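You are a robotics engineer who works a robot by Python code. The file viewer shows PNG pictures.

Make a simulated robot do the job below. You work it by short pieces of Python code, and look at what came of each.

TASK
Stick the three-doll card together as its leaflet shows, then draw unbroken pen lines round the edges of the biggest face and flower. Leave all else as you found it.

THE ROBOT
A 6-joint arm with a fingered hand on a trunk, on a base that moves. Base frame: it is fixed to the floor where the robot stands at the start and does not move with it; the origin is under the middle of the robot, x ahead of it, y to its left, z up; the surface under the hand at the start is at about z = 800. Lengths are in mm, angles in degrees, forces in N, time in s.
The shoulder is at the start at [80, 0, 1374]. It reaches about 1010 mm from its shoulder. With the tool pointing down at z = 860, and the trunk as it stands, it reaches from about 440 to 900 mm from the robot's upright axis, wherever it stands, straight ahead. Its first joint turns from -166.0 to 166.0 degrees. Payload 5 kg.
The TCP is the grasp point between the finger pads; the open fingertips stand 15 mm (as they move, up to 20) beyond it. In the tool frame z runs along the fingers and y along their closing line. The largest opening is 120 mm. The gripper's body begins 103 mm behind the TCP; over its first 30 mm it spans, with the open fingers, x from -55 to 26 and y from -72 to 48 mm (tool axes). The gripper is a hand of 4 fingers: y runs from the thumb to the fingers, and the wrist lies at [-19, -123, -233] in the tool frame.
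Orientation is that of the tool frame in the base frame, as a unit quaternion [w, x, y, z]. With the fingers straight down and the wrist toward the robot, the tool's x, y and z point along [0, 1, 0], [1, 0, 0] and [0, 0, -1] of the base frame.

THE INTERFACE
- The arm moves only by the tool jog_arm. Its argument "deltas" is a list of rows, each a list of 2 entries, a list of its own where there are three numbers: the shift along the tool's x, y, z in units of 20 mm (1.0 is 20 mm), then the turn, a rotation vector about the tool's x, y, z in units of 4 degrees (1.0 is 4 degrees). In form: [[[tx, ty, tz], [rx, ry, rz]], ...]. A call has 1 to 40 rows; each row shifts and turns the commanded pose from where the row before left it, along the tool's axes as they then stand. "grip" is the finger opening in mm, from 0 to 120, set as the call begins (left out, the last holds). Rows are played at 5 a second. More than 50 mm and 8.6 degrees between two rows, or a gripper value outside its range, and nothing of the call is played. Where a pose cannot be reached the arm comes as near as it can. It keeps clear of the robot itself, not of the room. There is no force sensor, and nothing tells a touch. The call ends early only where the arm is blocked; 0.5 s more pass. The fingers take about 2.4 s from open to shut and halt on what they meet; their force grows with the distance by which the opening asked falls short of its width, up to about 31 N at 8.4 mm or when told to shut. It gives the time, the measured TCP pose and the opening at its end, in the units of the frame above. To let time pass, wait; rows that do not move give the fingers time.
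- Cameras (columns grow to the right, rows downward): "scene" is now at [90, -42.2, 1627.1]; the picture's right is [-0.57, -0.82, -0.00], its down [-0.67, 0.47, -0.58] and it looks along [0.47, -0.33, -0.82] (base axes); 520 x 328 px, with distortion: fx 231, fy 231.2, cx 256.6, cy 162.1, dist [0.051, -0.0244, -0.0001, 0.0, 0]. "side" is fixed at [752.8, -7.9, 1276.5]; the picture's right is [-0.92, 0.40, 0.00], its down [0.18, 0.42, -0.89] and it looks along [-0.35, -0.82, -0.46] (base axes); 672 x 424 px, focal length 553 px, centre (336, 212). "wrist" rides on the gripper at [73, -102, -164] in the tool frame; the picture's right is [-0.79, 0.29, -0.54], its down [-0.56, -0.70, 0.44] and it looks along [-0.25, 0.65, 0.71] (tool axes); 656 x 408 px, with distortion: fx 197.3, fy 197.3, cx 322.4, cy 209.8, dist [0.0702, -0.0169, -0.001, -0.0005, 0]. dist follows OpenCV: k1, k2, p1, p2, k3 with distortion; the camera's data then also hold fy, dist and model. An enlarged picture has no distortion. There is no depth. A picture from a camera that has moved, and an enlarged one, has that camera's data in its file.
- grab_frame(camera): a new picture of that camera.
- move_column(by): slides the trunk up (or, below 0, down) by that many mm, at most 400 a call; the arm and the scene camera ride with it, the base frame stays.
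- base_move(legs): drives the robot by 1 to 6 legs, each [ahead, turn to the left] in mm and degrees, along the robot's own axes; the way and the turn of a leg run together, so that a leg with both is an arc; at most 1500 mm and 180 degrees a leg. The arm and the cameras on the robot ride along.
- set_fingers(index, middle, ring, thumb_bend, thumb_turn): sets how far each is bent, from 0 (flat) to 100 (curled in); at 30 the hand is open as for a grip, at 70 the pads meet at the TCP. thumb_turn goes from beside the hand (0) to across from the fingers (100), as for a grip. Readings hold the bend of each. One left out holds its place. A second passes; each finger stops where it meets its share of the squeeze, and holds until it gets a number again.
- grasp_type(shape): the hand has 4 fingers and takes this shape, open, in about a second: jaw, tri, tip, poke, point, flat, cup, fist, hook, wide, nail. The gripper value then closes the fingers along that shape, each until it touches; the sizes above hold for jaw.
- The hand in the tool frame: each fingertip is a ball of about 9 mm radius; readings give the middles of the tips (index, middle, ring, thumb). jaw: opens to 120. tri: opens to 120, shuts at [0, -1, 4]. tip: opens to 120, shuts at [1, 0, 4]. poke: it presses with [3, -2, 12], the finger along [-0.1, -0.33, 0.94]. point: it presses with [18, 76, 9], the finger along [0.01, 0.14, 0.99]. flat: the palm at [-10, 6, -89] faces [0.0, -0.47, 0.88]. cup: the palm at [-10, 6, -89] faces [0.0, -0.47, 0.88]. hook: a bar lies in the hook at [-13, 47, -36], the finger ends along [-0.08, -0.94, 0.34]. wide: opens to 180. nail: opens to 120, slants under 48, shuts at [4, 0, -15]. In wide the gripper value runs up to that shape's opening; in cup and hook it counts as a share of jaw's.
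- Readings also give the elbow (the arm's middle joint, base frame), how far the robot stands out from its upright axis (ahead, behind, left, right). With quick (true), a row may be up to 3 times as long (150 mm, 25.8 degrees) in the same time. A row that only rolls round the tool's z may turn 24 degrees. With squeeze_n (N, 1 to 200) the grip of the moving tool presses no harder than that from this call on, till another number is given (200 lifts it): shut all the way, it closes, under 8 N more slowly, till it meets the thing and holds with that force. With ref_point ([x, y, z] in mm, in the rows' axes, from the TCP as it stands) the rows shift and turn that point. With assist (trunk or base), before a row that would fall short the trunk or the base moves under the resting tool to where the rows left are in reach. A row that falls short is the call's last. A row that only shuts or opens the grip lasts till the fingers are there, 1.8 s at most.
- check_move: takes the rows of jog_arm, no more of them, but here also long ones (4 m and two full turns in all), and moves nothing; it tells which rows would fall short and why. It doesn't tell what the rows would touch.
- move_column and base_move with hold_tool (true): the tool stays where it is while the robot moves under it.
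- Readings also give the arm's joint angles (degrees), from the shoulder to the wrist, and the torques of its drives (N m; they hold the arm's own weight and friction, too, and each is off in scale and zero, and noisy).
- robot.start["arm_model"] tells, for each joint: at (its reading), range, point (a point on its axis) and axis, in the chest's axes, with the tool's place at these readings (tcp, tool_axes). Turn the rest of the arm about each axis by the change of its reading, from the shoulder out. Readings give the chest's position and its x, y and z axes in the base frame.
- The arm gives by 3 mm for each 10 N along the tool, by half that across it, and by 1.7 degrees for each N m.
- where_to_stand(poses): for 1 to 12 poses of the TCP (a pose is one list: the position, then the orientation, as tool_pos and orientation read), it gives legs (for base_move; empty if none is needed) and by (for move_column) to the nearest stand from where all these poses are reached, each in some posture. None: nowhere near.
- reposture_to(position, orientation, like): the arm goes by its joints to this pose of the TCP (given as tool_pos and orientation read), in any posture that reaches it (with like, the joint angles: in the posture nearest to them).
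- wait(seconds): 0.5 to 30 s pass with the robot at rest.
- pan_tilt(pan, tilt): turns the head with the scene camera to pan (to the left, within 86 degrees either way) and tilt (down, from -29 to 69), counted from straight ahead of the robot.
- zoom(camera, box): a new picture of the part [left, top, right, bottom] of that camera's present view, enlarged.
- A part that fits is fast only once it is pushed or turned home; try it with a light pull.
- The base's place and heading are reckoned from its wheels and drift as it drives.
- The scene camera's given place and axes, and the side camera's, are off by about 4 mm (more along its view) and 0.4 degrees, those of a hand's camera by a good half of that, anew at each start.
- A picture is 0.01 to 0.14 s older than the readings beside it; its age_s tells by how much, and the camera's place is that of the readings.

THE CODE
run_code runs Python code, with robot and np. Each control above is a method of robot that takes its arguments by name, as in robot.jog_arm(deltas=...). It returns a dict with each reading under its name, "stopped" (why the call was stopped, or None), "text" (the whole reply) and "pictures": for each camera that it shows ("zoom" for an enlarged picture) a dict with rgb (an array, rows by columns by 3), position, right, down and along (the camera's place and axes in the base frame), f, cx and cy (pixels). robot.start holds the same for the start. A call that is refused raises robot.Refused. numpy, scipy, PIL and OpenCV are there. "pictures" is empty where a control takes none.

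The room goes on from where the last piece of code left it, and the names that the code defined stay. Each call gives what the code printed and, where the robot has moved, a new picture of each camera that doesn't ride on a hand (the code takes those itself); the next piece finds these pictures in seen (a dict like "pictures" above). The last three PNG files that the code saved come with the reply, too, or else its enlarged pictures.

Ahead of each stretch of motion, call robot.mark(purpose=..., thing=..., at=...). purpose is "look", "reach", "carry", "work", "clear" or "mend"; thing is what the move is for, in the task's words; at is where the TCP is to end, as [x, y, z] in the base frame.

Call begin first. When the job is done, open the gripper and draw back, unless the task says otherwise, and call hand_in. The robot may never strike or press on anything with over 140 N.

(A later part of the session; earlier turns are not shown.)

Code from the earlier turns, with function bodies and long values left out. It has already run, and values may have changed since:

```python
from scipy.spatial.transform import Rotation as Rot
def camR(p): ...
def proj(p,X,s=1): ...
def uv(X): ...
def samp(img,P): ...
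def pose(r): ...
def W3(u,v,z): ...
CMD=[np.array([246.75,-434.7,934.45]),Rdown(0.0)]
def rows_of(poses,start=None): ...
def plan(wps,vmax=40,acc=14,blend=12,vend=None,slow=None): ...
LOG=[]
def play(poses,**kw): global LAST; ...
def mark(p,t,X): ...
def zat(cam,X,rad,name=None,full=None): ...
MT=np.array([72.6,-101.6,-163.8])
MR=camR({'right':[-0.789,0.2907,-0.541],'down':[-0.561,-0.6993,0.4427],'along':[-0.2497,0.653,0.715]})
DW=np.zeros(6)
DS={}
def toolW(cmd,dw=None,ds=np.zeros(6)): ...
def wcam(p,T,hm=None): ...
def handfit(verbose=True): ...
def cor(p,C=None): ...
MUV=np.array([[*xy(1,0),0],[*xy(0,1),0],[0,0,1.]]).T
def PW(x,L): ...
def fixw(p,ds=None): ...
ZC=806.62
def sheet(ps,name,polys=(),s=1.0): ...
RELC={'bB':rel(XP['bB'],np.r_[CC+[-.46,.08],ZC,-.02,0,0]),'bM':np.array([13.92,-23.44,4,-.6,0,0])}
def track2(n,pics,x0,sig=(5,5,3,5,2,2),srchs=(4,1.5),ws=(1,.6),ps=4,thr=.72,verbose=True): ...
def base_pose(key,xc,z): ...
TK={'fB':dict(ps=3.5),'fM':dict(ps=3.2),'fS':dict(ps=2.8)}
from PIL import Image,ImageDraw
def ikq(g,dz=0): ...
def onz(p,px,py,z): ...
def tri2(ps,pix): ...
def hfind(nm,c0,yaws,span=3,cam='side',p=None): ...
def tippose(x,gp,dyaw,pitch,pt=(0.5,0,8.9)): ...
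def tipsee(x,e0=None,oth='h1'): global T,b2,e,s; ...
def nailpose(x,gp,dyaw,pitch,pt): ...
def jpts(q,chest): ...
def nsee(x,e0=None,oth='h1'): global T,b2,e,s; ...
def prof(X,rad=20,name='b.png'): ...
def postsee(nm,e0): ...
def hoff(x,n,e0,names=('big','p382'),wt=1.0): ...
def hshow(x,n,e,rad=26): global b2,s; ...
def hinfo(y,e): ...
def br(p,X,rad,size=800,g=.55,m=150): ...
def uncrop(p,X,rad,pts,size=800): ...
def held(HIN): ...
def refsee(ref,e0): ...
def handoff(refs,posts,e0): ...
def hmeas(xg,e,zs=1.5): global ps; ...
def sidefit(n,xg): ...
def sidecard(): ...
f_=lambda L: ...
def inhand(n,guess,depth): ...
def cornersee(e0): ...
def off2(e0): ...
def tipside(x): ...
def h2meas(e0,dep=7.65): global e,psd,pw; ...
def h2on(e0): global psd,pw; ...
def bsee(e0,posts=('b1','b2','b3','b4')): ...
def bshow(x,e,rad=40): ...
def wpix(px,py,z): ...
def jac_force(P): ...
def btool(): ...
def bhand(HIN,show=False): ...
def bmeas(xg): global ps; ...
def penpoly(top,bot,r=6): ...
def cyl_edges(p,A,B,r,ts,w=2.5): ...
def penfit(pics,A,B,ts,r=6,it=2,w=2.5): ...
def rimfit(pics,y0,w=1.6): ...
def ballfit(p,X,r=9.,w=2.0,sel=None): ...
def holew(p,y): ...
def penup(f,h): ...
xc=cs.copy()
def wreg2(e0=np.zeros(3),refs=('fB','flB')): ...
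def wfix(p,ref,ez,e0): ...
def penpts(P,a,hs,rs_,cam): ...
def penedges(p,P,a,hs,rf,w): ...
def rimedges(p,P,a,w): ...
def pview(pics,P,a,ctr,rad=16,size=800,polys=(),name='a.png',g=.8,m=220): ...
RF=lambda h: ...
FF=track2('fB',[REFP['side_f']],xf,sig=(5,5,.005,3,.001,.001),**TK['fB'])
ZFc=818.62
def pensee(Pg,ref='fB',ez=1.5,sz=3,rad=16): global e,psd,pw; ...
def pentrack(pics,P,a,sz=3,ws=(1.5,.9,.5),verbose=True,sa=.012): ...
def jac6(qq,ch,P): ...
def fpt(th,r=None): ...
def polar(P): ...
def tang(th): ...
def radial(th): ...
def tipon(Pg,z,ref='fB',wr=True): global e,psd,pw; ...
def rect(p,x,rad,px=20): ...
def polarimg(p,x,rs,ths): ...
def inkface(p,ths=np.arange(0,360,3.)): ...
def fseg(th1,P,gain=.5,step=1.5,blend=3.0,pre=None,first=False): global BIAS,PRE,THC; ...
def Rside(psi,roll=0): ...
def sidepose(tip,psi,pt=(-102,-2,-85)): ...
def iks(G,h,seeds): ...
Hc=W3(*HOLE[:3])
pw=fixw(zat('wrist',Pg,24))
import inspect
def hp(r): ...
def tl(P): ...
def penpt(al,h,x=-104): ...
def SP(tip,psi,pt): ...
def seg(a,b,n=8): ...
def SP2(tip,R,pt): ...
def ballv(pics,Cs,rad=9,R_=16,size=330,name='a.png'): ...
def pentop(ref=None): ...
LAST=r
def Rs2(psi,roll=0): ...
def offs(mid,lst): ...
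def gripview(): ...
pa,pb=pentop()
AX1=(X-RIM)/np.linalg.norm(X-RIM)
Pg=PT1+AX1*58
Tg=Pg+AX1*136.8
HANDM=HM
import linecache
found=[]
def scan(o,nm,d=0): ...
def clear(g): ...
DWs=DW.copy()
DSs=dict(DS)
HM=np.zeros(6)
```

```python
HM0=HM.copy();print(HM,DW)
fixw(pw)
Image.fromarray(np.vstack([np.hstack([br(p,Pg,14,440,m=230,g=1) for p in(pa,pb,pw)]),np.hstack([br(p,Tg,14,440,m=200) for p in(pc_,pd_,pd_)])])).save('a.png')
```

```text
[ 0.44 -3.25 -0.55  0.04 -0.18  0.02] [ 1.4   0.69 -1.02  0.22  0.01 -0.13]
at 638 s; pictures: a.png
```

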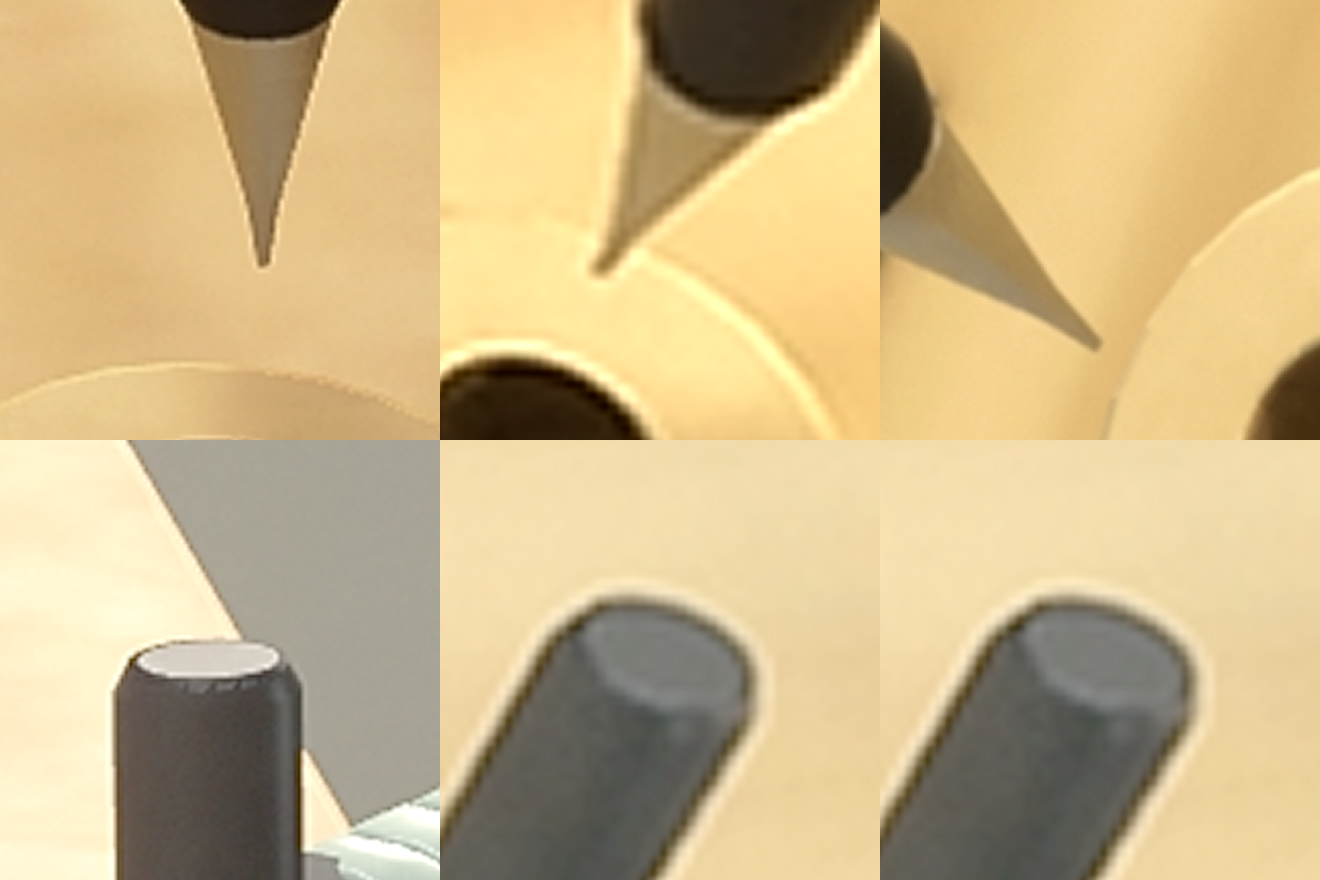

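```python
Xt,res=tri2([pa,pb],[uncrop(pa,Pg,14,[(262.5,266)],440)[0],uncrop(pb,Pg,14,[(598-440,272)],440)[0]]);print('tip',uv(Xt),Xt[2],res)
Xp,res=tri2([pc_,pd_],[uncrop(pc_,Tg,14,[(208,659-440)],440)[0],uncrop(pd_,Tg,14,[(664-440,657-440)],440)[0]]);print('top',uv(Xp),Xp[2],res,np.linalg.norm(Xp-Xt))
T=toolW(CMD);TIPT=T[1].T@(Xt-T[0]);AXT=T[1].T@(Xp-Xt)/np.linalg.norm(Xp-Xt);print('tip in tool',TIPT,'axis',AXT,np.degrees(AXT[1:]))
pf=zat('side',W3(FF[0],FF[1],ZFc),24)
xq,tab=inkface(pf);print(xq-FF);print([(int(a),round(b,1),round(c,2)) for a,b,c in tab if c<.75])
im=rect(pf,xq,22,20);Image.fromarray(np.clip(im*1.15,0,255).astype(np.uint8)).save('a.png')
def Rpen(psi):
    R=Rside(psi);ax=np.cross(AXT,[1,0,0]);return R@Rot.from_rotvec(ax/np.linalg.norm(ax)*np.arccos(AXT[0])).as_matrix()
for psi in(-25,-30,-35,-40):
    R=Rpen(psi)
    for tp in(fpt(285),W3(260.8,485,814.6)):
        g=SP2(tp,R,TIPT);q,e_=ikq(g);J=jpts(q,np.array(LAST['chest position']));lo=np.array([toolW(g)[0]+R@np.array(p) for p in [[-60,-62,-155],[-60,-20,-110],[-48,60,-40]]])
        print(psi,q,e_,'elbow',J[3].round(),'wrist',uv(J[5]).round(),J[5][2].round(),lo[:,2].round(),(R@AXT).round(3))
```

```text
tip [544.35 533.56] 861.5855256453985 [np.float64(0.04), np.float64(0.04)]
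top [555.33 542.18] 998.7333691071777 [np.float64(0.12), np.float64(0.12)] 137.8566935679798
tip in tool [-89.51 -15.62   0.66] axis [0.99 0.16 0.03] [9.3  1.49]
[ 0.2   0.05  0.   -0.   -0.   -0.  ]
[(9, np.float64(18.9), np.float64(0.74)), (159, np.float64(15.6), np.float64(0.74)), (168, np.float64(19.6), np.float64(0.75)), (186, np.float64(16.5), np.float64(0.28)), (189, np.float64(16.8), np.float64(0.28)), (192, np.float64(16.8), np.float64(0.25)), (195, np.float64(16.7), np.float64(0.25)), (198, np.float64(16.6), np.float64(0.26)), (201, np.float64(16.6), np.float64(0.29)), (204, np.float64(16.7), np.float64(0.38)), (207, np.float64(16.9), np.float64(0.43)), (210, np.float64(17.0), np.float64(0.36)), (213, np.float64(17.1), np.float64(0.35)), (216, np.float64(17.1), np.float64(0.4)), (219, np.float64(17.2), np.float64(0.36)), (222, np.float64(17.3), np.float64(0.28)), (225, np.float64(17.4), np.float64(0.24)), (228, np.float64(17.6), np.float64(0.25)), (231, np.float64(17.7), np.float64(0.24)), (234, np.float64(17.8), np.float64(0.24)), (237, np.float64(17.8), np.float64(0.24)), (240, np.float64(17.8), np.float64(0.24)), (243, np.float64(17.8), np.float64(0.23)), (246, np.float64(17.8), np.float64(0.24)), (249, np.float64(18.2), np.float64(0.24)), (252, np.float64(18.2), np.float64(0.24)), (255, np.float64(18.3), np.float64(0.25)), (258, np.float64(18.3), np.float64(0.25)), (261, np.float64(18.5), np.float64(0.25)), (264, np.float64(18.7), np.float64(0.24)), (267, np.float64(18.7), np.float64(0.24)), (270, np.float64(18.7), np.float64(0.25)), (273, np.float64(18.5), np.float64(0.24)), (276, np.float64(19.3), np.float64(0.25)), (279, np.float64(18.0), np.float64(0.25)), (282, np.float64(17.7), np.float64(0.24)), (285, np.float64(17.4), np.float64(0.22)), (288, np.float64(19.3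), np.float64(0.23)), (291, np.float64(17.2), np.float64(0.24)), (294, np.float64(17.1), np.float64(0.24)), (297, np.float64(16.8), np.float64(0.27)), (300, np.float64(16.5), np.float64(0.23)), (303, np.float64(16.3), np.float64(0.21)), (306, np.float64(16.1), np.float64(0.29))]
-25 [ 76.  -5.   0.  96.  99. -46. -13.] 0.0 elbow [ 81.  -3. 901.] wrist [261. 264.] 868.0 [836. 844. 871.] [-0.  0.  1.]
-25 [ 82.  -8.   0.  98.  99. -52. -13.] 0.0 elbow [ 78.  18. 901.] wrist [259. 223.] 862.0 [832. 840. 867.] [-0.  0.  1.]
-30 [ 78.  -3.   0.  93.  98. -53. -12.] 0.0 elbow [ 84. -17. 901.] wrist [279. 261.] 862.0 [836. 844. 871.] [-0.  0.  1.]
-30 [ 84.  -6.   0.  95.  98. -58. -11.] 0.0 elbow [ 80.   4. 901.] wrist [276. 219.] 856.0 [832. 840. 867.] [-0.  0.  1.]
-35 [ 80.   0.   0.  90.  98. -59. -11.] 0.0 elbow [ 87. -38. 902.] wrist [304. 261.] 864.0 [836. 844. 871.] [-0.  0.  1.]
-35 [ 85.  -3.   0.  92.  98. -64. -10.] 0.0 elbow [ 82. -17. 901.] wrist [298. 222.] 856.0 [832. 840. 867.] [-0.  0.  1.]
-40 [ 81.   4.   0.  86.  98. -65. -10.] 0.0 elbow [ 91. -66. 906.] wrist [332. 269.] 868.0 [836. 844. 871.] [-0.  0.  1.]
-40 [ 86.   1.   0.  89.  98. -70. -10.] 0.0 elbow [ 83. -46. 903.] wrist [328. 228.] 865.0 [832. 840. 867.] [-0.  0.  1.]
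at 638 s; pictures: a.png
```

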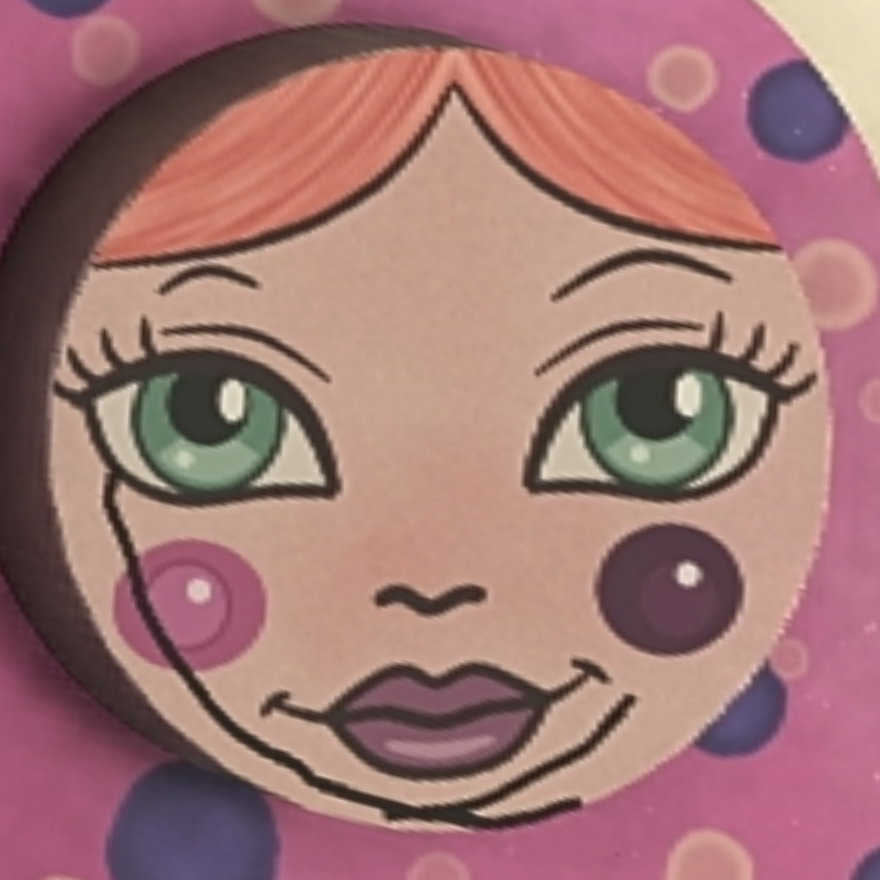

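```python
RPATH=18.0;Rd=Rpen(-32);AV=np.array([0,0,1.])
L0=fpt(281,17.85)
Ga=SP2(L0+[0,0,22]+MUV@np.array([25,0,0]),Rd,TIPT);Gb=SP2(L0+[0,0,5],Rd,TIPT)
pl=plan([Ga,Gb],vmax=36,acc=10,blend=12,slow=(5,4))
for g in pl:
    T=toolW(g);tp=T[0]+T[1]@TIPT;lo=T[0]+T[1]@np.array([-48,60,-40]);l2=T[0]+T[1]@np.array([-60,-20,-110]);print(uv(tp).round(),tp[2].round(),uv(lo).round(),lo[2].round(),uv(l2).round(),l2[2].round())
print(robot.check_move(deltas=rows_of(pl))['text'][:200])
```

```text
[539. 533.] 861.0 [620. 514.] 908.0 [562. 425.] 892.0
[525. 533.] 860.0 [606. 515.] 908.0 [550. 425.] 890.0
[502. 532.] 858.0 [582. 516.] 906.0 [529. 425.] 888.0
[470. 531.] 855.0 [551. 517.] 904.0 [501. 425.] 884.0
[437. 530.] 853.0 [518. 519.] 902.0 [472. 425.] 881.0
[404. 529.] 850.0 [485. 520.] 900.0 [442. 425.] 877.0
[371. 528.] 847.0 [451. 522.] 898.0 [413. 425.] 874.0
[338. 527.] 845.0 [418. 524.] 896.0 [384. 425.] 871.0
[306. 526.] 842.0 [386. 525.] 893.0 [355. 426.] 868.0
[283. 526.] 836.0 [363. 526.] 889.0 [334. 426.] 862.0
[270. 526.] 829.0 [350. 526.] 881.0 [322. 427.] 854.0
[265. 526.] 826.0 [345. 526.] 878.0 [317. 427.] 851.0
[263. 526.] 824.0 [343. 526.] 876.0 [314. 427.] 849.0
every row is in reach
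fingertips at the last pose, as now bent (base frame): [[411.0, -434.0, 925.0], [412.0, -435.0, 901.0], [408.0, -436.0, 881.0], [405.0, -410.0, 913.0]]
at 638 s; pictures: scene, side
```

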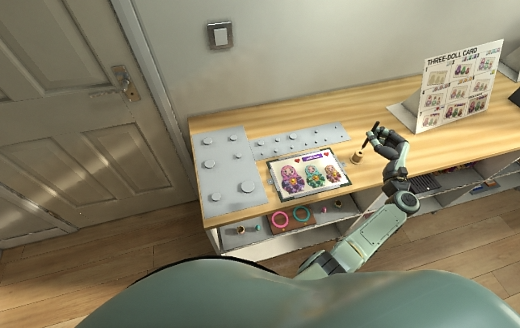

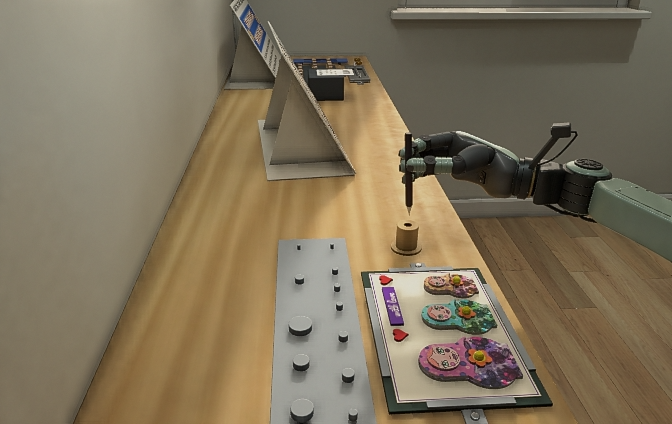

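```python
mark('carry','pen',Gb[0])
r=play(pl);hp(r);print(r['joint torques'],r['joint angles'])
Pg=L0+[0,0,5]
psd=zat('side',Pg,16);psc=zat('scene',Pg,16);pw=fixw(zat('wrist',Pg,20))
Image.fromarray(np.hstack([br(p,Pg+[0,0,2],14,440,m=240,g=.9) for p in(psd,psc,pw)])).save('a.png')
sheet([zat('side',Pg+[0,0,40],90),pw],'b.png')
```

```text
t 641.4 stop None uvz [266.17 523.7 ] 912.7 yaw -57.89 err uvz [0.27 1.34] -2.68 rot [-0.29 -0.26  0.14] gap 6.7 tips [8.0, 11.9, 4.4] [0.9, -13.8, 2.7] chest 1309.5 j6 -55.2
t 641.4 [68.0, 70.0, 71.0, 66.0, 100.0]
  i [8.0, 11.9, 4.4] height 79.6 along 49.2
  m [-15.1, 9.6, 4.5] height 80.8 along 47.2
  r [-34.9, 6.0, -0.2] height 78.3 along 41.8
  th [0.9, -13.8, 2.7] height 90.2 along 25.7
[1.24, 15.2, 0.03, 11.59, 2.49, -0.18, -0.28] [78.6, -1.3, 0.0, 92.1, 98.2, -55.2, -11.0]
at 641 s; pictures: scene, side, a.png, b.png
```

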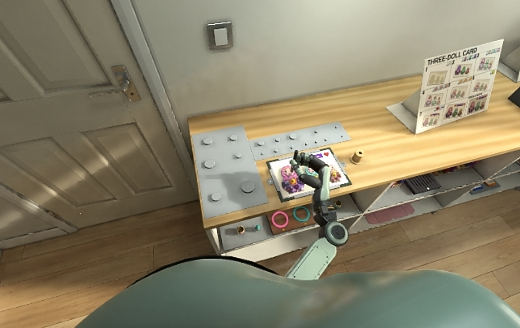

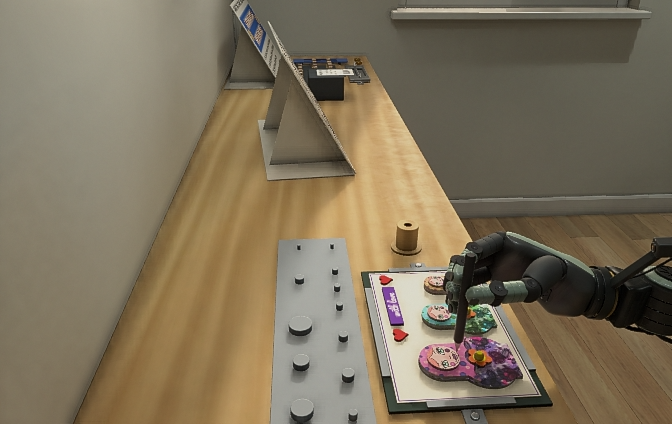

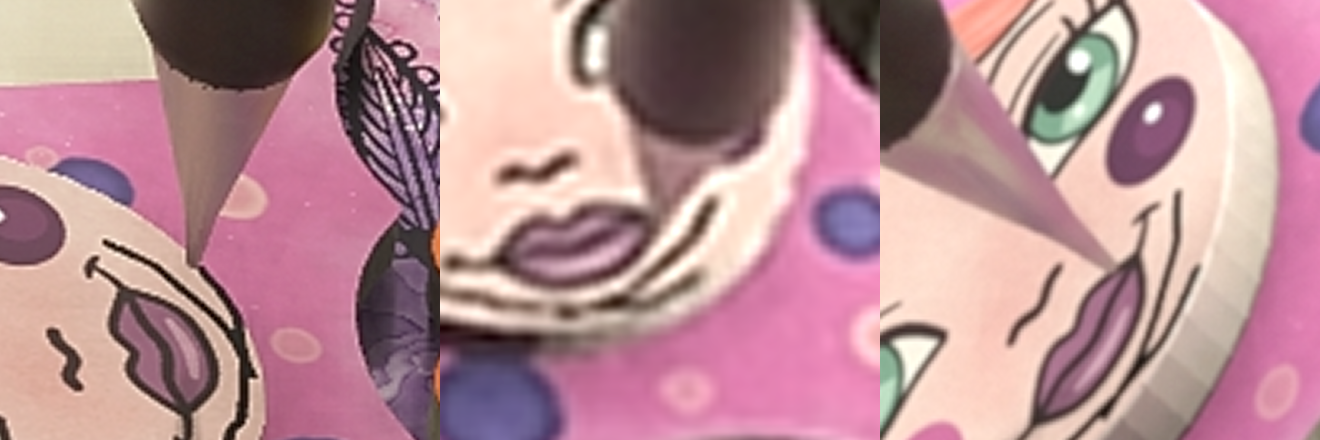

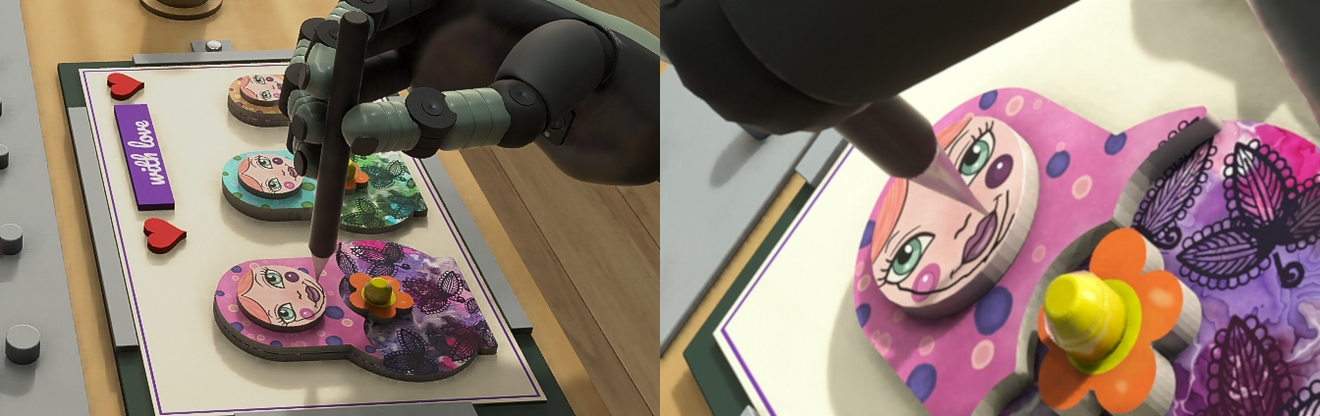

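```python
e=np.array([0,0,0.])
P,a=pensee(Pg,ez=0.)
P,a=pensee(P,ez=0.)
print(polar(P),P[2]-ZFc)
pview([psd,pw],P,a,P,rad=9,size=660,name='a.png')
```

```text
fB pose [257.48 544.28 818.62  -0.68  -0.    -0.  ] n [66] [80] med res 0.07
fB apparent [-1.84  1.14 -0.   -0.37] ray [ 0.03  1.51 -1.  ]
tip [263.13 526.91] 821.78 lean [ 0.1 -1.1] n [(64, 17), (41, 17)] res 0.1
   hand off [ 1.84 -1.14  0.  ] tip in tool [-91.4  -15.86   3.34]
fB pose [257.48 544.28 818.62  -0.68  -0.    -0.  ] n [66] [81] med res 0.07
fB apparent [-1.84  1.14 -0.   -0.38] ray [ 0.03  1.51 -1.  ]
tip [263.08 526.94] 821.81 lean [ 0.1 -1.2] n [(65, 17), (40, 17)] res 0.092
   hand off [ 1.84 -1.14  0.  ] tip in tool [-91.38 -15.88   3.4 ]
(np.float64(16.71083334649766), np.float64(283.15781489399086)) 3.1850678729849733
at 641 s; pictures: a.png
```

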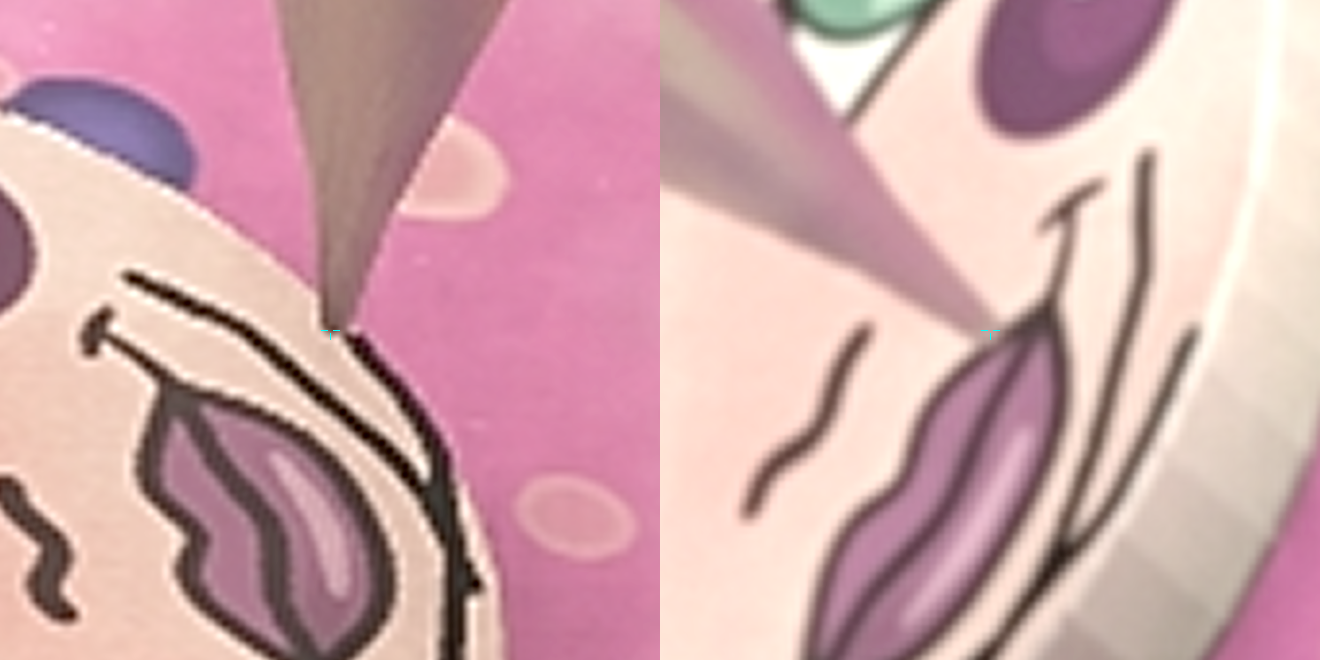

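```python
FF=np.array(FF);FF[:2]=[259.37,543.22]
L0=fpt(279,17.95)
d=L0+[0,0,.45+.7]-P;G=(CMD[0]+d,CMD[1]);print(uv(d),d[2])
mark('work','pen line round the big face',G[0])
r=play([(CMD[0]+d*[.8,.8,.4],CMD[1]),G,G])
P,a=pensee(L0+[0,0,1.15],ez=0.);print(polar(P),P[2]-ZFc-.45)
pview([psd,pw],P,a,P,rad=9,size=660,name='a.png')
```

```text
[-0.9  -1.45] -2.035067872984996
t 642.0 stop None uvz [265.1 521. ] 912.7 yaw -57.89 err uvz [0.1  0.09] -0.65 rot [-0.29 -0.26  0.14] gap 6.4 tips [8.0, 11.9, 4.4] [0.9, -13.8, 2.7] chest 1309.5 j6 -55.3
fB pose [257.43 543.92 818.62  -0.71  -0.     0.  ] n [60] [75] med res 0.06
fB apparent [-1.89  0.77 -0.   -0.4 ] ray [ 0.03  1.54 -1.  ]
tip [262.58 525.86] 819.9 lean [-0.1 -1.4] n [(58, 17), (42, 17)] res 0.103
   hand off [ 1.89 -0.77  0.  ] tip in tool [-91.3  -15.55   3.22]
(np.float64(17.651564912214013), np.float64(280.4872292721238)) 0.832262911834664
at 642 s; pictures: scene, side, a.png
```

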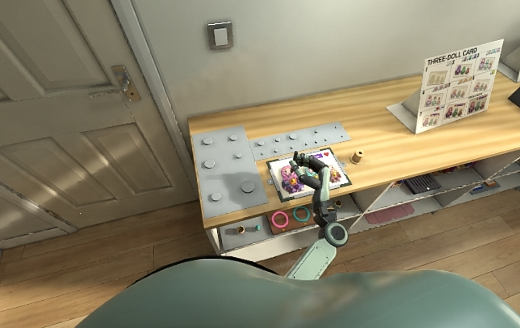

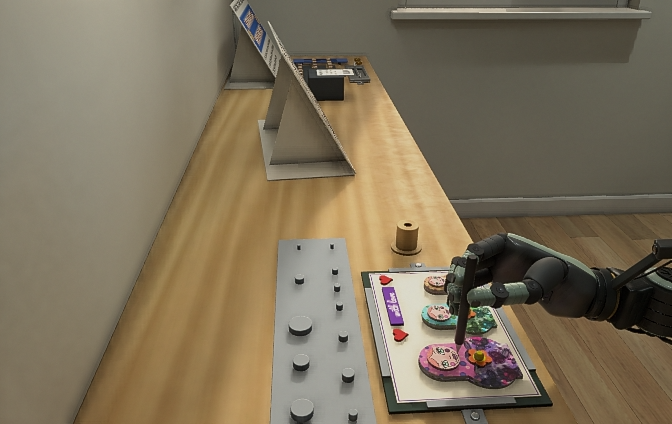

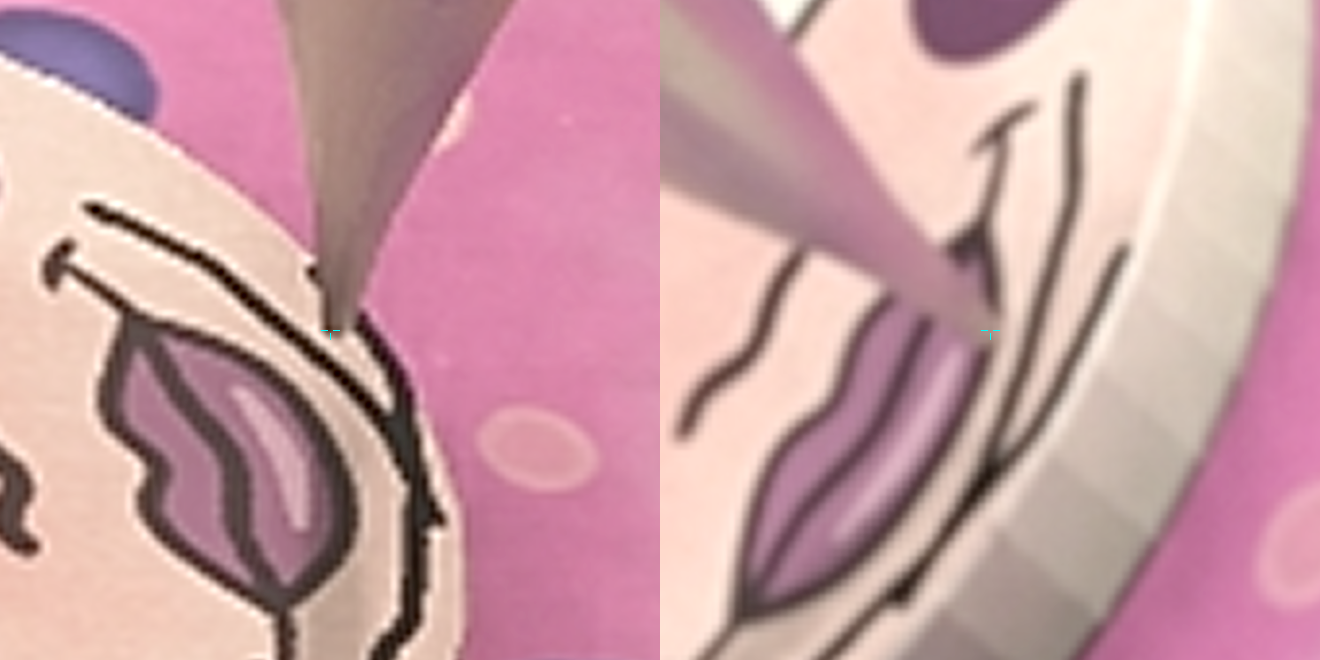

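```python
OT2=P-[0,0,.45]-CMD[0];Rc=CMD[1].copy();TIPF=toolW(CMD)[1].T@(P-toolW(CMD)[0]-MUV@e);eF=e.copy()
Yh=Rside(-32)[:,1];Zh=Rside(-32)[:,2]
CY,CZ=1.5,.7
def lagv(t):return CY*(t@Yh)*Yh+CZ*(t@Zh)*Zh
class Path:
    def __init__(s,Q):
        s.Q=np.array(Q);s.s=np.r_[0,np.cumsum(np.linalg.norm(np.diff(s.Q,axis=0),axis=1))]
    def at(s,x):return np.array([np.interp(x,s.s,s.Q[:,j]) for j in range(3)])
    def t(s,x,h=.4):d=s.at(x+h)-s.at(x-h);return d/np.linalg.norm(d)
    def n(s,x):t=s.t(x);return np.array([t[1],-t[0],0])
    def loc(s,P,x0,w=5):
        xs=np.arange(max(0,x0-w),min(s.s[-1],x0+w),.05);D=np.array([s.at(x) for x in xs])-P;k=np.linalg.norm(D[:,:2],axis=1).argmin();return xs[k],(P-s.at(xs[k]))@s.n(xs[k])
TH0=280.5;ths=np.arange(TH0,TH0+330,.5);PF=Path([fpt(t,np.interp(t,[TH0,TH0+12],[17.75,RPATH])) for t in ths])
ST=dict(path=PF,s=0.,pre=.75,bias=np.zeros(3),z=ZFc,ref='fB');TRK2=[]
def look():
    global psd,pw,e,P,a
    pa_=ST['path'];Pg=pa_.at(ST['s']);Pg[2]=ST['z']+.45
    psd=zat('side',Pg+[0,0,5],16);pw=zat('wrist',Pg+[0,0,3],20)
    x0=base_pose(ST['ref'],xc,ZC+RELC[ST['ref']][2]);q=fixw(pw);X=PW(x0,(0,0));d=MUV.T@(X-cor(q)['position']);d=d/-d[2];y=x0.copy();y[:2]-=e[:2]
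    y=track2(ST['ref'],[q],y,sig=(5,5,.01,1,.001,.001),verbose=False,**TK.get(ST['ref'],{}));e=np.r_[x0[:2]-y[:2],0];fixw(pw,np.r_[MUV@e,0,0,0])
    P,a=pentrack([psd,pw],Pg,AV,sz=1.5,ws=(2.2,1.4,.8,.5),sa=.03,verbose=False)
    s_,nerr=pa_.loc(P,ST['s']);car=CMD[0]+OT2;lg=car-P;T=toolW(CMD);df=T[1]@(T[1].T@(P-T[0]-MUV@e)-TIPF);t=pa_.t(s_)
    print('s',round(ST['s'],1),'at',round(s_,2),'out',round(nerr,2),'h',round(P[2]-.45-ST['z'],2),'lag y,z',np.round([lg@Yh,lg@Zh],2),'t y,z',np.round([t@Yh,t@Zh],2),'tip defl y,z,up',np.round([df@Yh,df@Zh,df[2]],2),'hand',(e-eF)[:2].round(2),'lean',np.degrees(uv(a)).round(1))
    TRK2.append(dict(s=ST['s'],at=s_,out=nerr,P=P.copy(),lg=lg,t=t,df=df,e=e-eF,pre=ST['pre'],cmd=CMD[0].copy()));return s_,nerr
def cmdat(s,bias=None,pre=None):
    pa_=ST['path'];return pa_.at(s)+lagv(pa_.t(s))+(ST['bias'] if bias is None else bias)-OT2-[0,0,ST['pre'] if pre is None else pre]
def stroke(s1,bias=None,pre=None,step=1.3,blend=2.5,lead=()):
    s0=ST['s'];b0,z0=ST['bias'],ST['pre'];b1=b0 if bias is None else bias;z1=z0 if pre is None else pre
    start=lead[-1] if len(lead) else CMD[0];res=start-cmdat(s0)
    ss=np.linspace(s0,s1,300);f=np.clip((ss-s0)/min(blend,s1-s0),0,1);C=np.array([cmdat(s,b0+(b1-b0)*k,z0+(z1-z0)*k)+res*(1-k) for s,k in zip(ss,f)])
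    L=np.r_[0,np.cumsum(np.linalg.norm(np.diff(C,axis=0),axis=1))];n=int(np.ceil(L[-1]/step));pts=[np.array([np.interp(x,L,C[:,j]) for j in range(3)]) for x in np.arange(1,n+1)/n*L[-1]]
    r=play([(p,Rc) for p in list(lead)+pts+pts[-1:]]);ST.update(s=s1,bias=b1,pre=z1);return look()
def show(rad=12):pview([psd,pw],P,a,P,rad=rad,size=660,name='a.png')
c0=PF.at(0)-OT2
mark('work','pen line round the big face',cmdat(8))
stroke(8,lead=[c0+[0,0,.1],c0-[0,0,.55],cmdat(0)]);show()
```

```text
t 644.3 stop None uvz [275.12 525.36] 910.0 yaw -57.8 err uvz [1.51 0.81] -1.77 rot [-0.21 -0.25  0.22] gap 6.3 tips [8.0, 11.9, 4.4] [0.9, -13.8, 2.7] chest 1309.5 j6 -55.8
s 8 at 8.8 out 0.56 h -0.55 lag y,z [0.63 0.53] t y,z [0.99 0.11] tip defl y,z,up [-0.39  0.39  0.24] hand [ 0.28 -0.89] lean [ 0.5 -1.2]
at 644 s; pictures: scene, side, a.png
```

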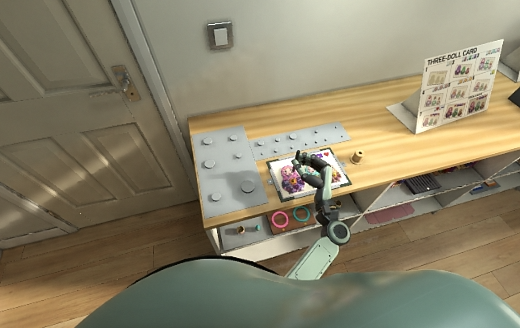

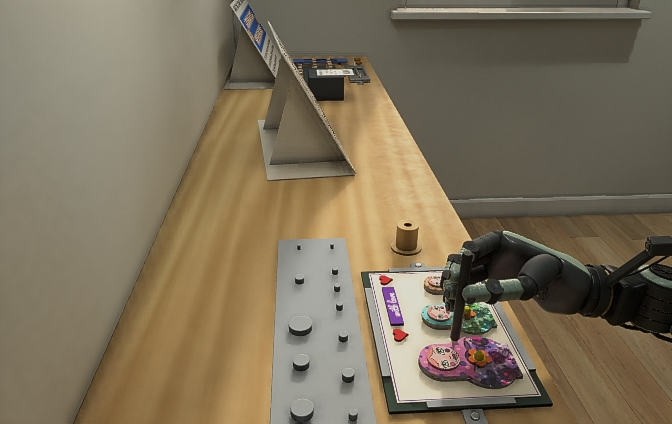

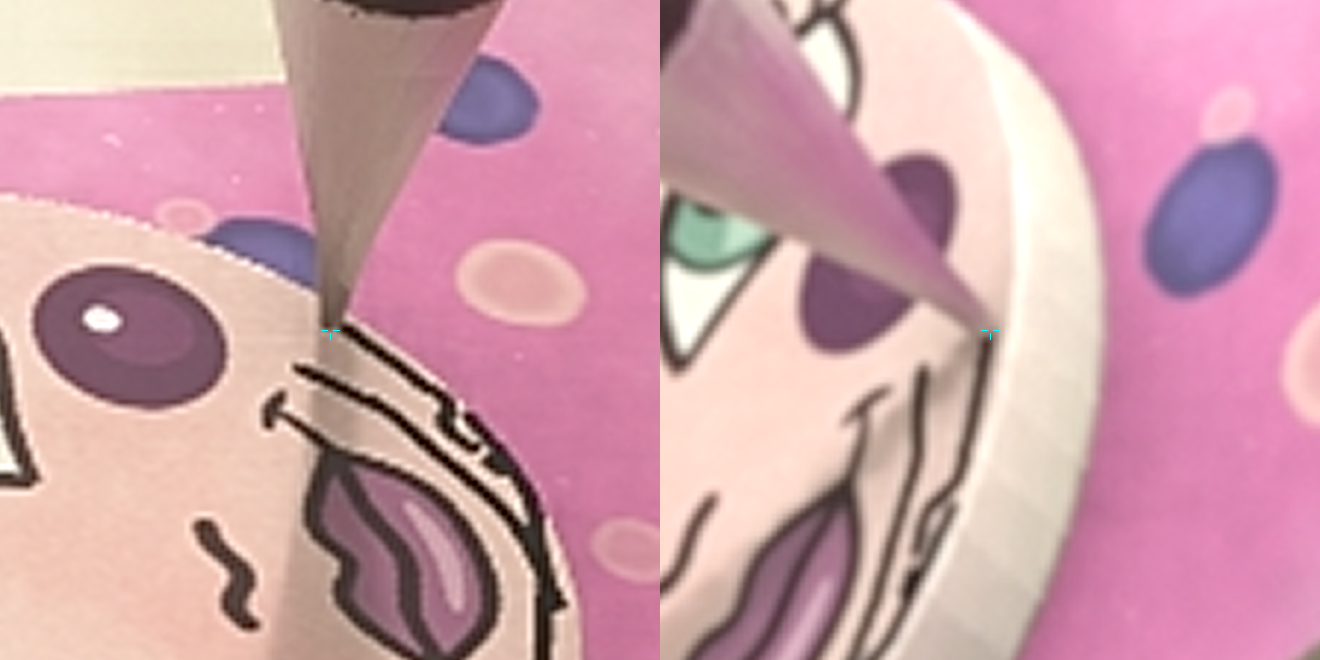

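```python
def mapv(pics,ctr,z,rad=8,px=40,marks=(),name='a.png',gain=1.15):
    ims=[];g=np.arange(-rad,rad,1/px);U,V=np.meshgrid(g,-g)
    for p in pics:
        im=samp(p['rgb'],proj(cor(p),W3(ctr[0]+U,ctr[1]+V,z))).astype(float);im=im*225/np.percentile(im.max(-1),90);im=Image.fromarray(np.clip(im,0,255).astype(np.uint8));d=ImageDraw.Draw(im)
        for L,col,sz_ in marks:
            for u,v in uv(np.atleast_2d(L)):
                x_,y_=(u-ctr[0]+rad)*px,(rad-(v-ctr[1]))*px;d.ellipse([x_-sz_,y_-sz_,x_+sz_,y_+sz_],outline=col)
        ims.append(np.array(im))
    Image.fromarray(np.hstack(ims)).save(name)
mapv([psd,pw],uv(fpt(296)),ZFc,marks=[(PF.Q[::3],'blue',1),([fpt(t,19.55) for t in range(260,340,2)],'lime',1),(P,'cyan',5)])
for p in(psd,pw):print(onz(p,*proj(cor(p),P[None])[0],ZFc))
print(uv(P),P[2],uv(cor(psd)['position']-P),uv(cor(pw)['position']-P),cor(pw)['position'][2]-P[2])
```

```text
[270.84 528.75]
[270.94 528.58]
[270.95 528.71] 818.5233413156187 [-513.23  183.74] [  -5.57 -206.3 ] 143.00281146679254
at 644 s; pictures: a.png
```

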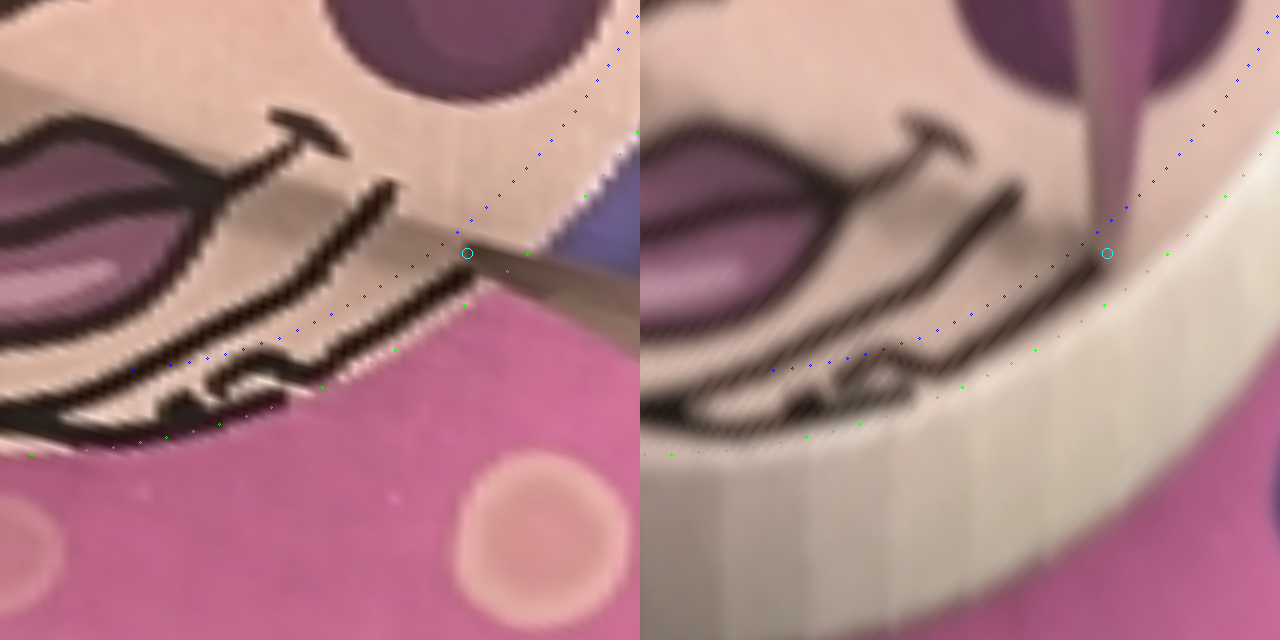

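```python
X0={'fB':track2('fB',[pf],FF,sig=(2,2,.005,.3,.001,.001),verbose=False,**TK['fB'])};FF[:2]=X0['fB'][:2];print(X0)
RPATH=17.8;PF=Path([fpt(t) for t in ths]);ST['path']=PF
def look():
    global psd,pw,e,P,a
    pa_=ST['path'];Pg=pa_.at(ST['s']);Pg[2]=ST['z']-.2
    psd=zat('side',Pg+[0,0,5],16);pw=zat('wrist',Pg+[0,0,3],20)
    x0=X0[ST['ref']];q=fixw(pw);y=x0.copy();y[:2]-=e[:2]
    y=track2(ST['ref'],[q],y,sig=(5,5,.01,1,.001,.001),verbose=False,**TK.get(ST['ref'],{}));l=uv(Pg)-x0[:2];dth=np.radians(y[3]-x0[3]);e=np.r_[x0[:2]-y[:2]-.5*dth*np.array([-l[1],l[0]]),0];fixw(pw,np.r_[MUV@e,0,0,0])
    P,a=pentrack([psd,pw],Pg,AV,sz=1.5,ws=(2.2,1.4,.8,.5),sa=.03,verbose=False)
    s_,nerr=pa_.loc(P,ST['s']);car=CMD[0]+OT2;lg=car-P;T=toolW(CMD);df=T[1]@(T[1].T@(P-T[0]-MUV@e)-TIPF);t=pa_.t(s_)
    print('s',round(ST['s'],1),'at',round(s_,2),'out',round(nerr,2),'apex h',round(P[2]-ST['z'],2),'lag y,z',np.round([lg@Yh,lg@Zh],2),'t y,z',np.round([t@Yh,t@Zh],2),'tip defl y,z,up',np.round([df@Yh,df@Zh,df[2]],2),'hand',(e-eF)[:2].round(2),'lean',np.degrees(uv(a)).round(1),'bias',uv(ST['bias']).round(2))
    TRK2.append(dict(s=ST['s'],at=s_,out=nerr,P=P.copy(),lg=lg,t=t,df=df,e=e-eF,pre=ST['pre'],cmd=CMD[0].copy()));return s_,nerr
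def newbias(g=.7):
    k=TRK2[-1];b=k['lg']-lagv(k['t']);b[2]=0;return ST['bias']+g*(b-ST['bias'])
def showf(rad=11):
    mapv([psd,pw],uv(ST['path'].at(max(0,ST['s']-5))),ST['z'],rad=rad,px=30,marks=[(ST['path'].Q[::4],'blue',1),(P,'cyan',4)])
CY,CZ=.9,.6
s_,_=look();ST['s']=s_
mark('work','pen line round the big face',cmdat(17))
stroke(17,bias=newbias(1.),pre=.95,blend=3);showf()
```

```text
{'fB': array([259.47, 543.27, 818.62,  -0.27,  -0.  ,  -0.  ])}
s 8 at 8.8 out 0.99 apex h -0.11 lag y,z [0.43 0.77] t y,z [0.99 0.12] tip defl y,z,up [-0.43  0.09  0.23] hand [ 0.45 -0.71] lean [ 0.1 -0.9] bias [-0.  0.]
t 646.0 stop None uvz [279.63 532.45] 910.3 yaw -57.8 err uvz [1.88 0.57] -1.27 rot [-0.21 -0.25  0.22] gap 6.7 tips [5.0, 13.6, 4.1] [-0.5, -13.0, 3.0] chest 1309.5 j6 -55.2
s 17 at 18.15 out 0.07 apex h 0.18 lag y,z [-0.71  0.41] t y,z [0.8 0.6] tip defl y,z,up [0.63 0.12 0.74] hand [ 0.33 -0.38] lean [ 0.  -5.1] bias [-0.76  0.35]
at 646 s; pictures: scene, side, a.png
```

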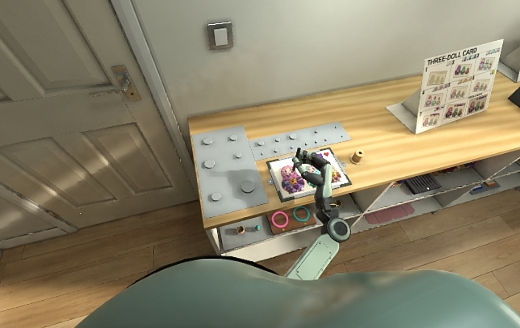

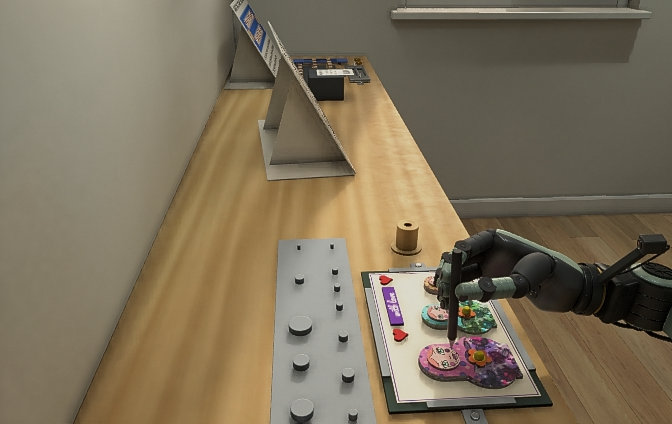

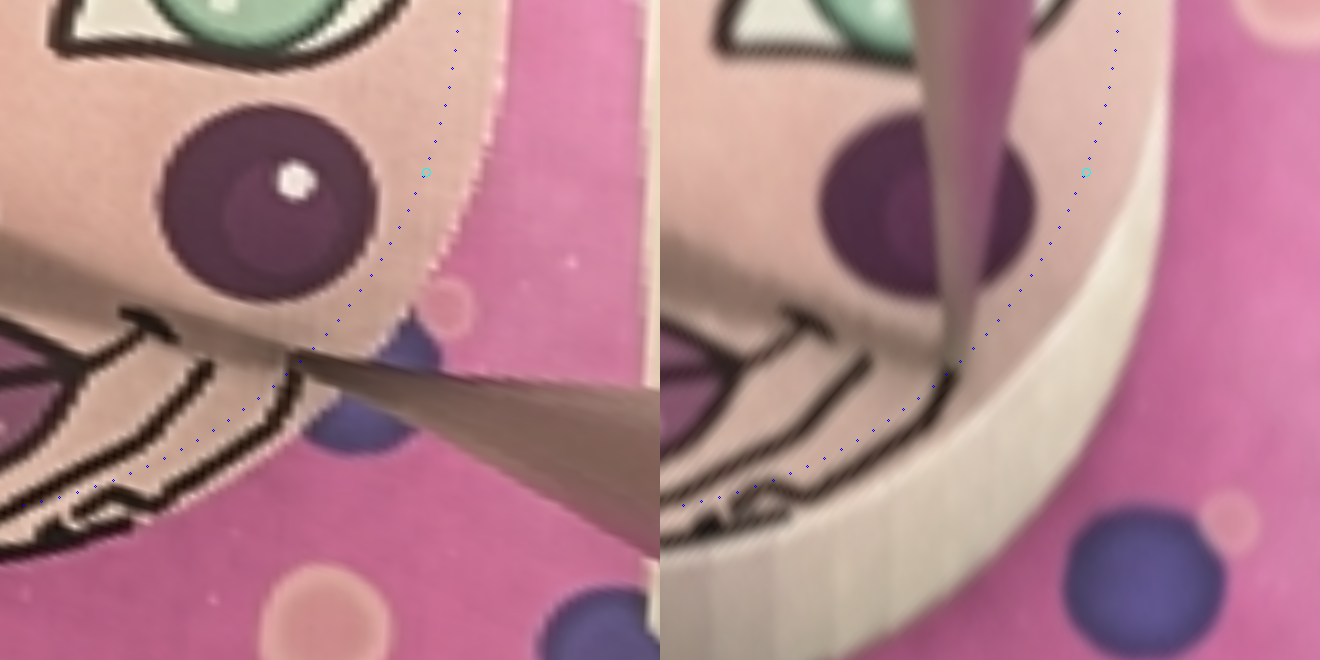

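```python
Pg=W3(272.3,530.8,ZFc-.2);P,a=pentrack([psd,pw],Pg,AV+MUV@np.array([.04,.06,0]),sz=1.5,ws=(2.2,1.4,.8,.5),sa=.05)
car=CMD[0]+OT2;lg=car-P;print('lag uv',uv(lg),'y,z',lg@Yh,lg@Zh,'apex h',P[2]-ZFc,polar(P));hp(LAST);print(LAST['joint torques'])
for c0,c1,l in LOG[-4:]:print(l['joint torques'],l['fingertips'])
p1=zat('side',P+[0,0,70],62);p2=zat('scene',P+[0,0,70],62);p3=zat('wrist',toolW(CMD)[0],45);sheet([p1,p2,p3,pw],'a.png')
```

```text
tip [271.89 530.6 ] 818.37 lean [2.6 2.2] n [(65, 17), (40, 17)] res 0.121
lag uv [3.45 6.23] y,z 6.228342689339629 3.4602376272316797 apex h -0.25459741787187795 (np.float64(17.73971931560315), np.float64(314.4183458147475))
t 646.0 [68.0, 70.0, 71.0, 67.0, 100.0]
  i [5.0, 13.6, 4.1] height 78.5 along 50.6
  m [-13.9, 9.3, 4.1] height 80.6 along 46.8
  r [-35.2, 4.8, -1.7] height 77.6 along 40.1
  th [-0.5, -13.0, 3.0] height 90.1 along 26.6
[0.48, 14.17, -0.25, 9.66, 1.15, -0.12, -0.35]
[1.24, 15.2, 0.03, 11.59, 2.49, -0.18, -0.28] [[8.0, 11.9, 4.4], [-15.1, 9.6, 4.5], [-34.9, 6.0, -0.2], [0.9, -13.8, 2.7]]
[0.4, 15.09, -0.1, 11.3, 2.65, -0.1, -0.23] [[8.0, 11.9, 4.4], [-15.1, 9.6, 4.5], [-34.9, 6.0, -0.2], [0.9, -13.8, 2.7]]
[0.63, 16.36, -0.06, 10.88, 2.2, -0.08, -0.31] [[8.0, 11.9, 4.4], [-14.5, 10.0, 4.2], [-34.9, 6.0, -0.2], [0.9, -13.8, 2.7]]
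[0.48, 14.17, -0.25, 9.66, 1.15, -0.12, -0.35] [[5.0, 13.6, 4.1], [-13.9, 9.3, 4.1], [-35.2, 4.8, -1.7], [-0.5, -13.0, 3.0]]
at 646 s; pictures: a.png
```

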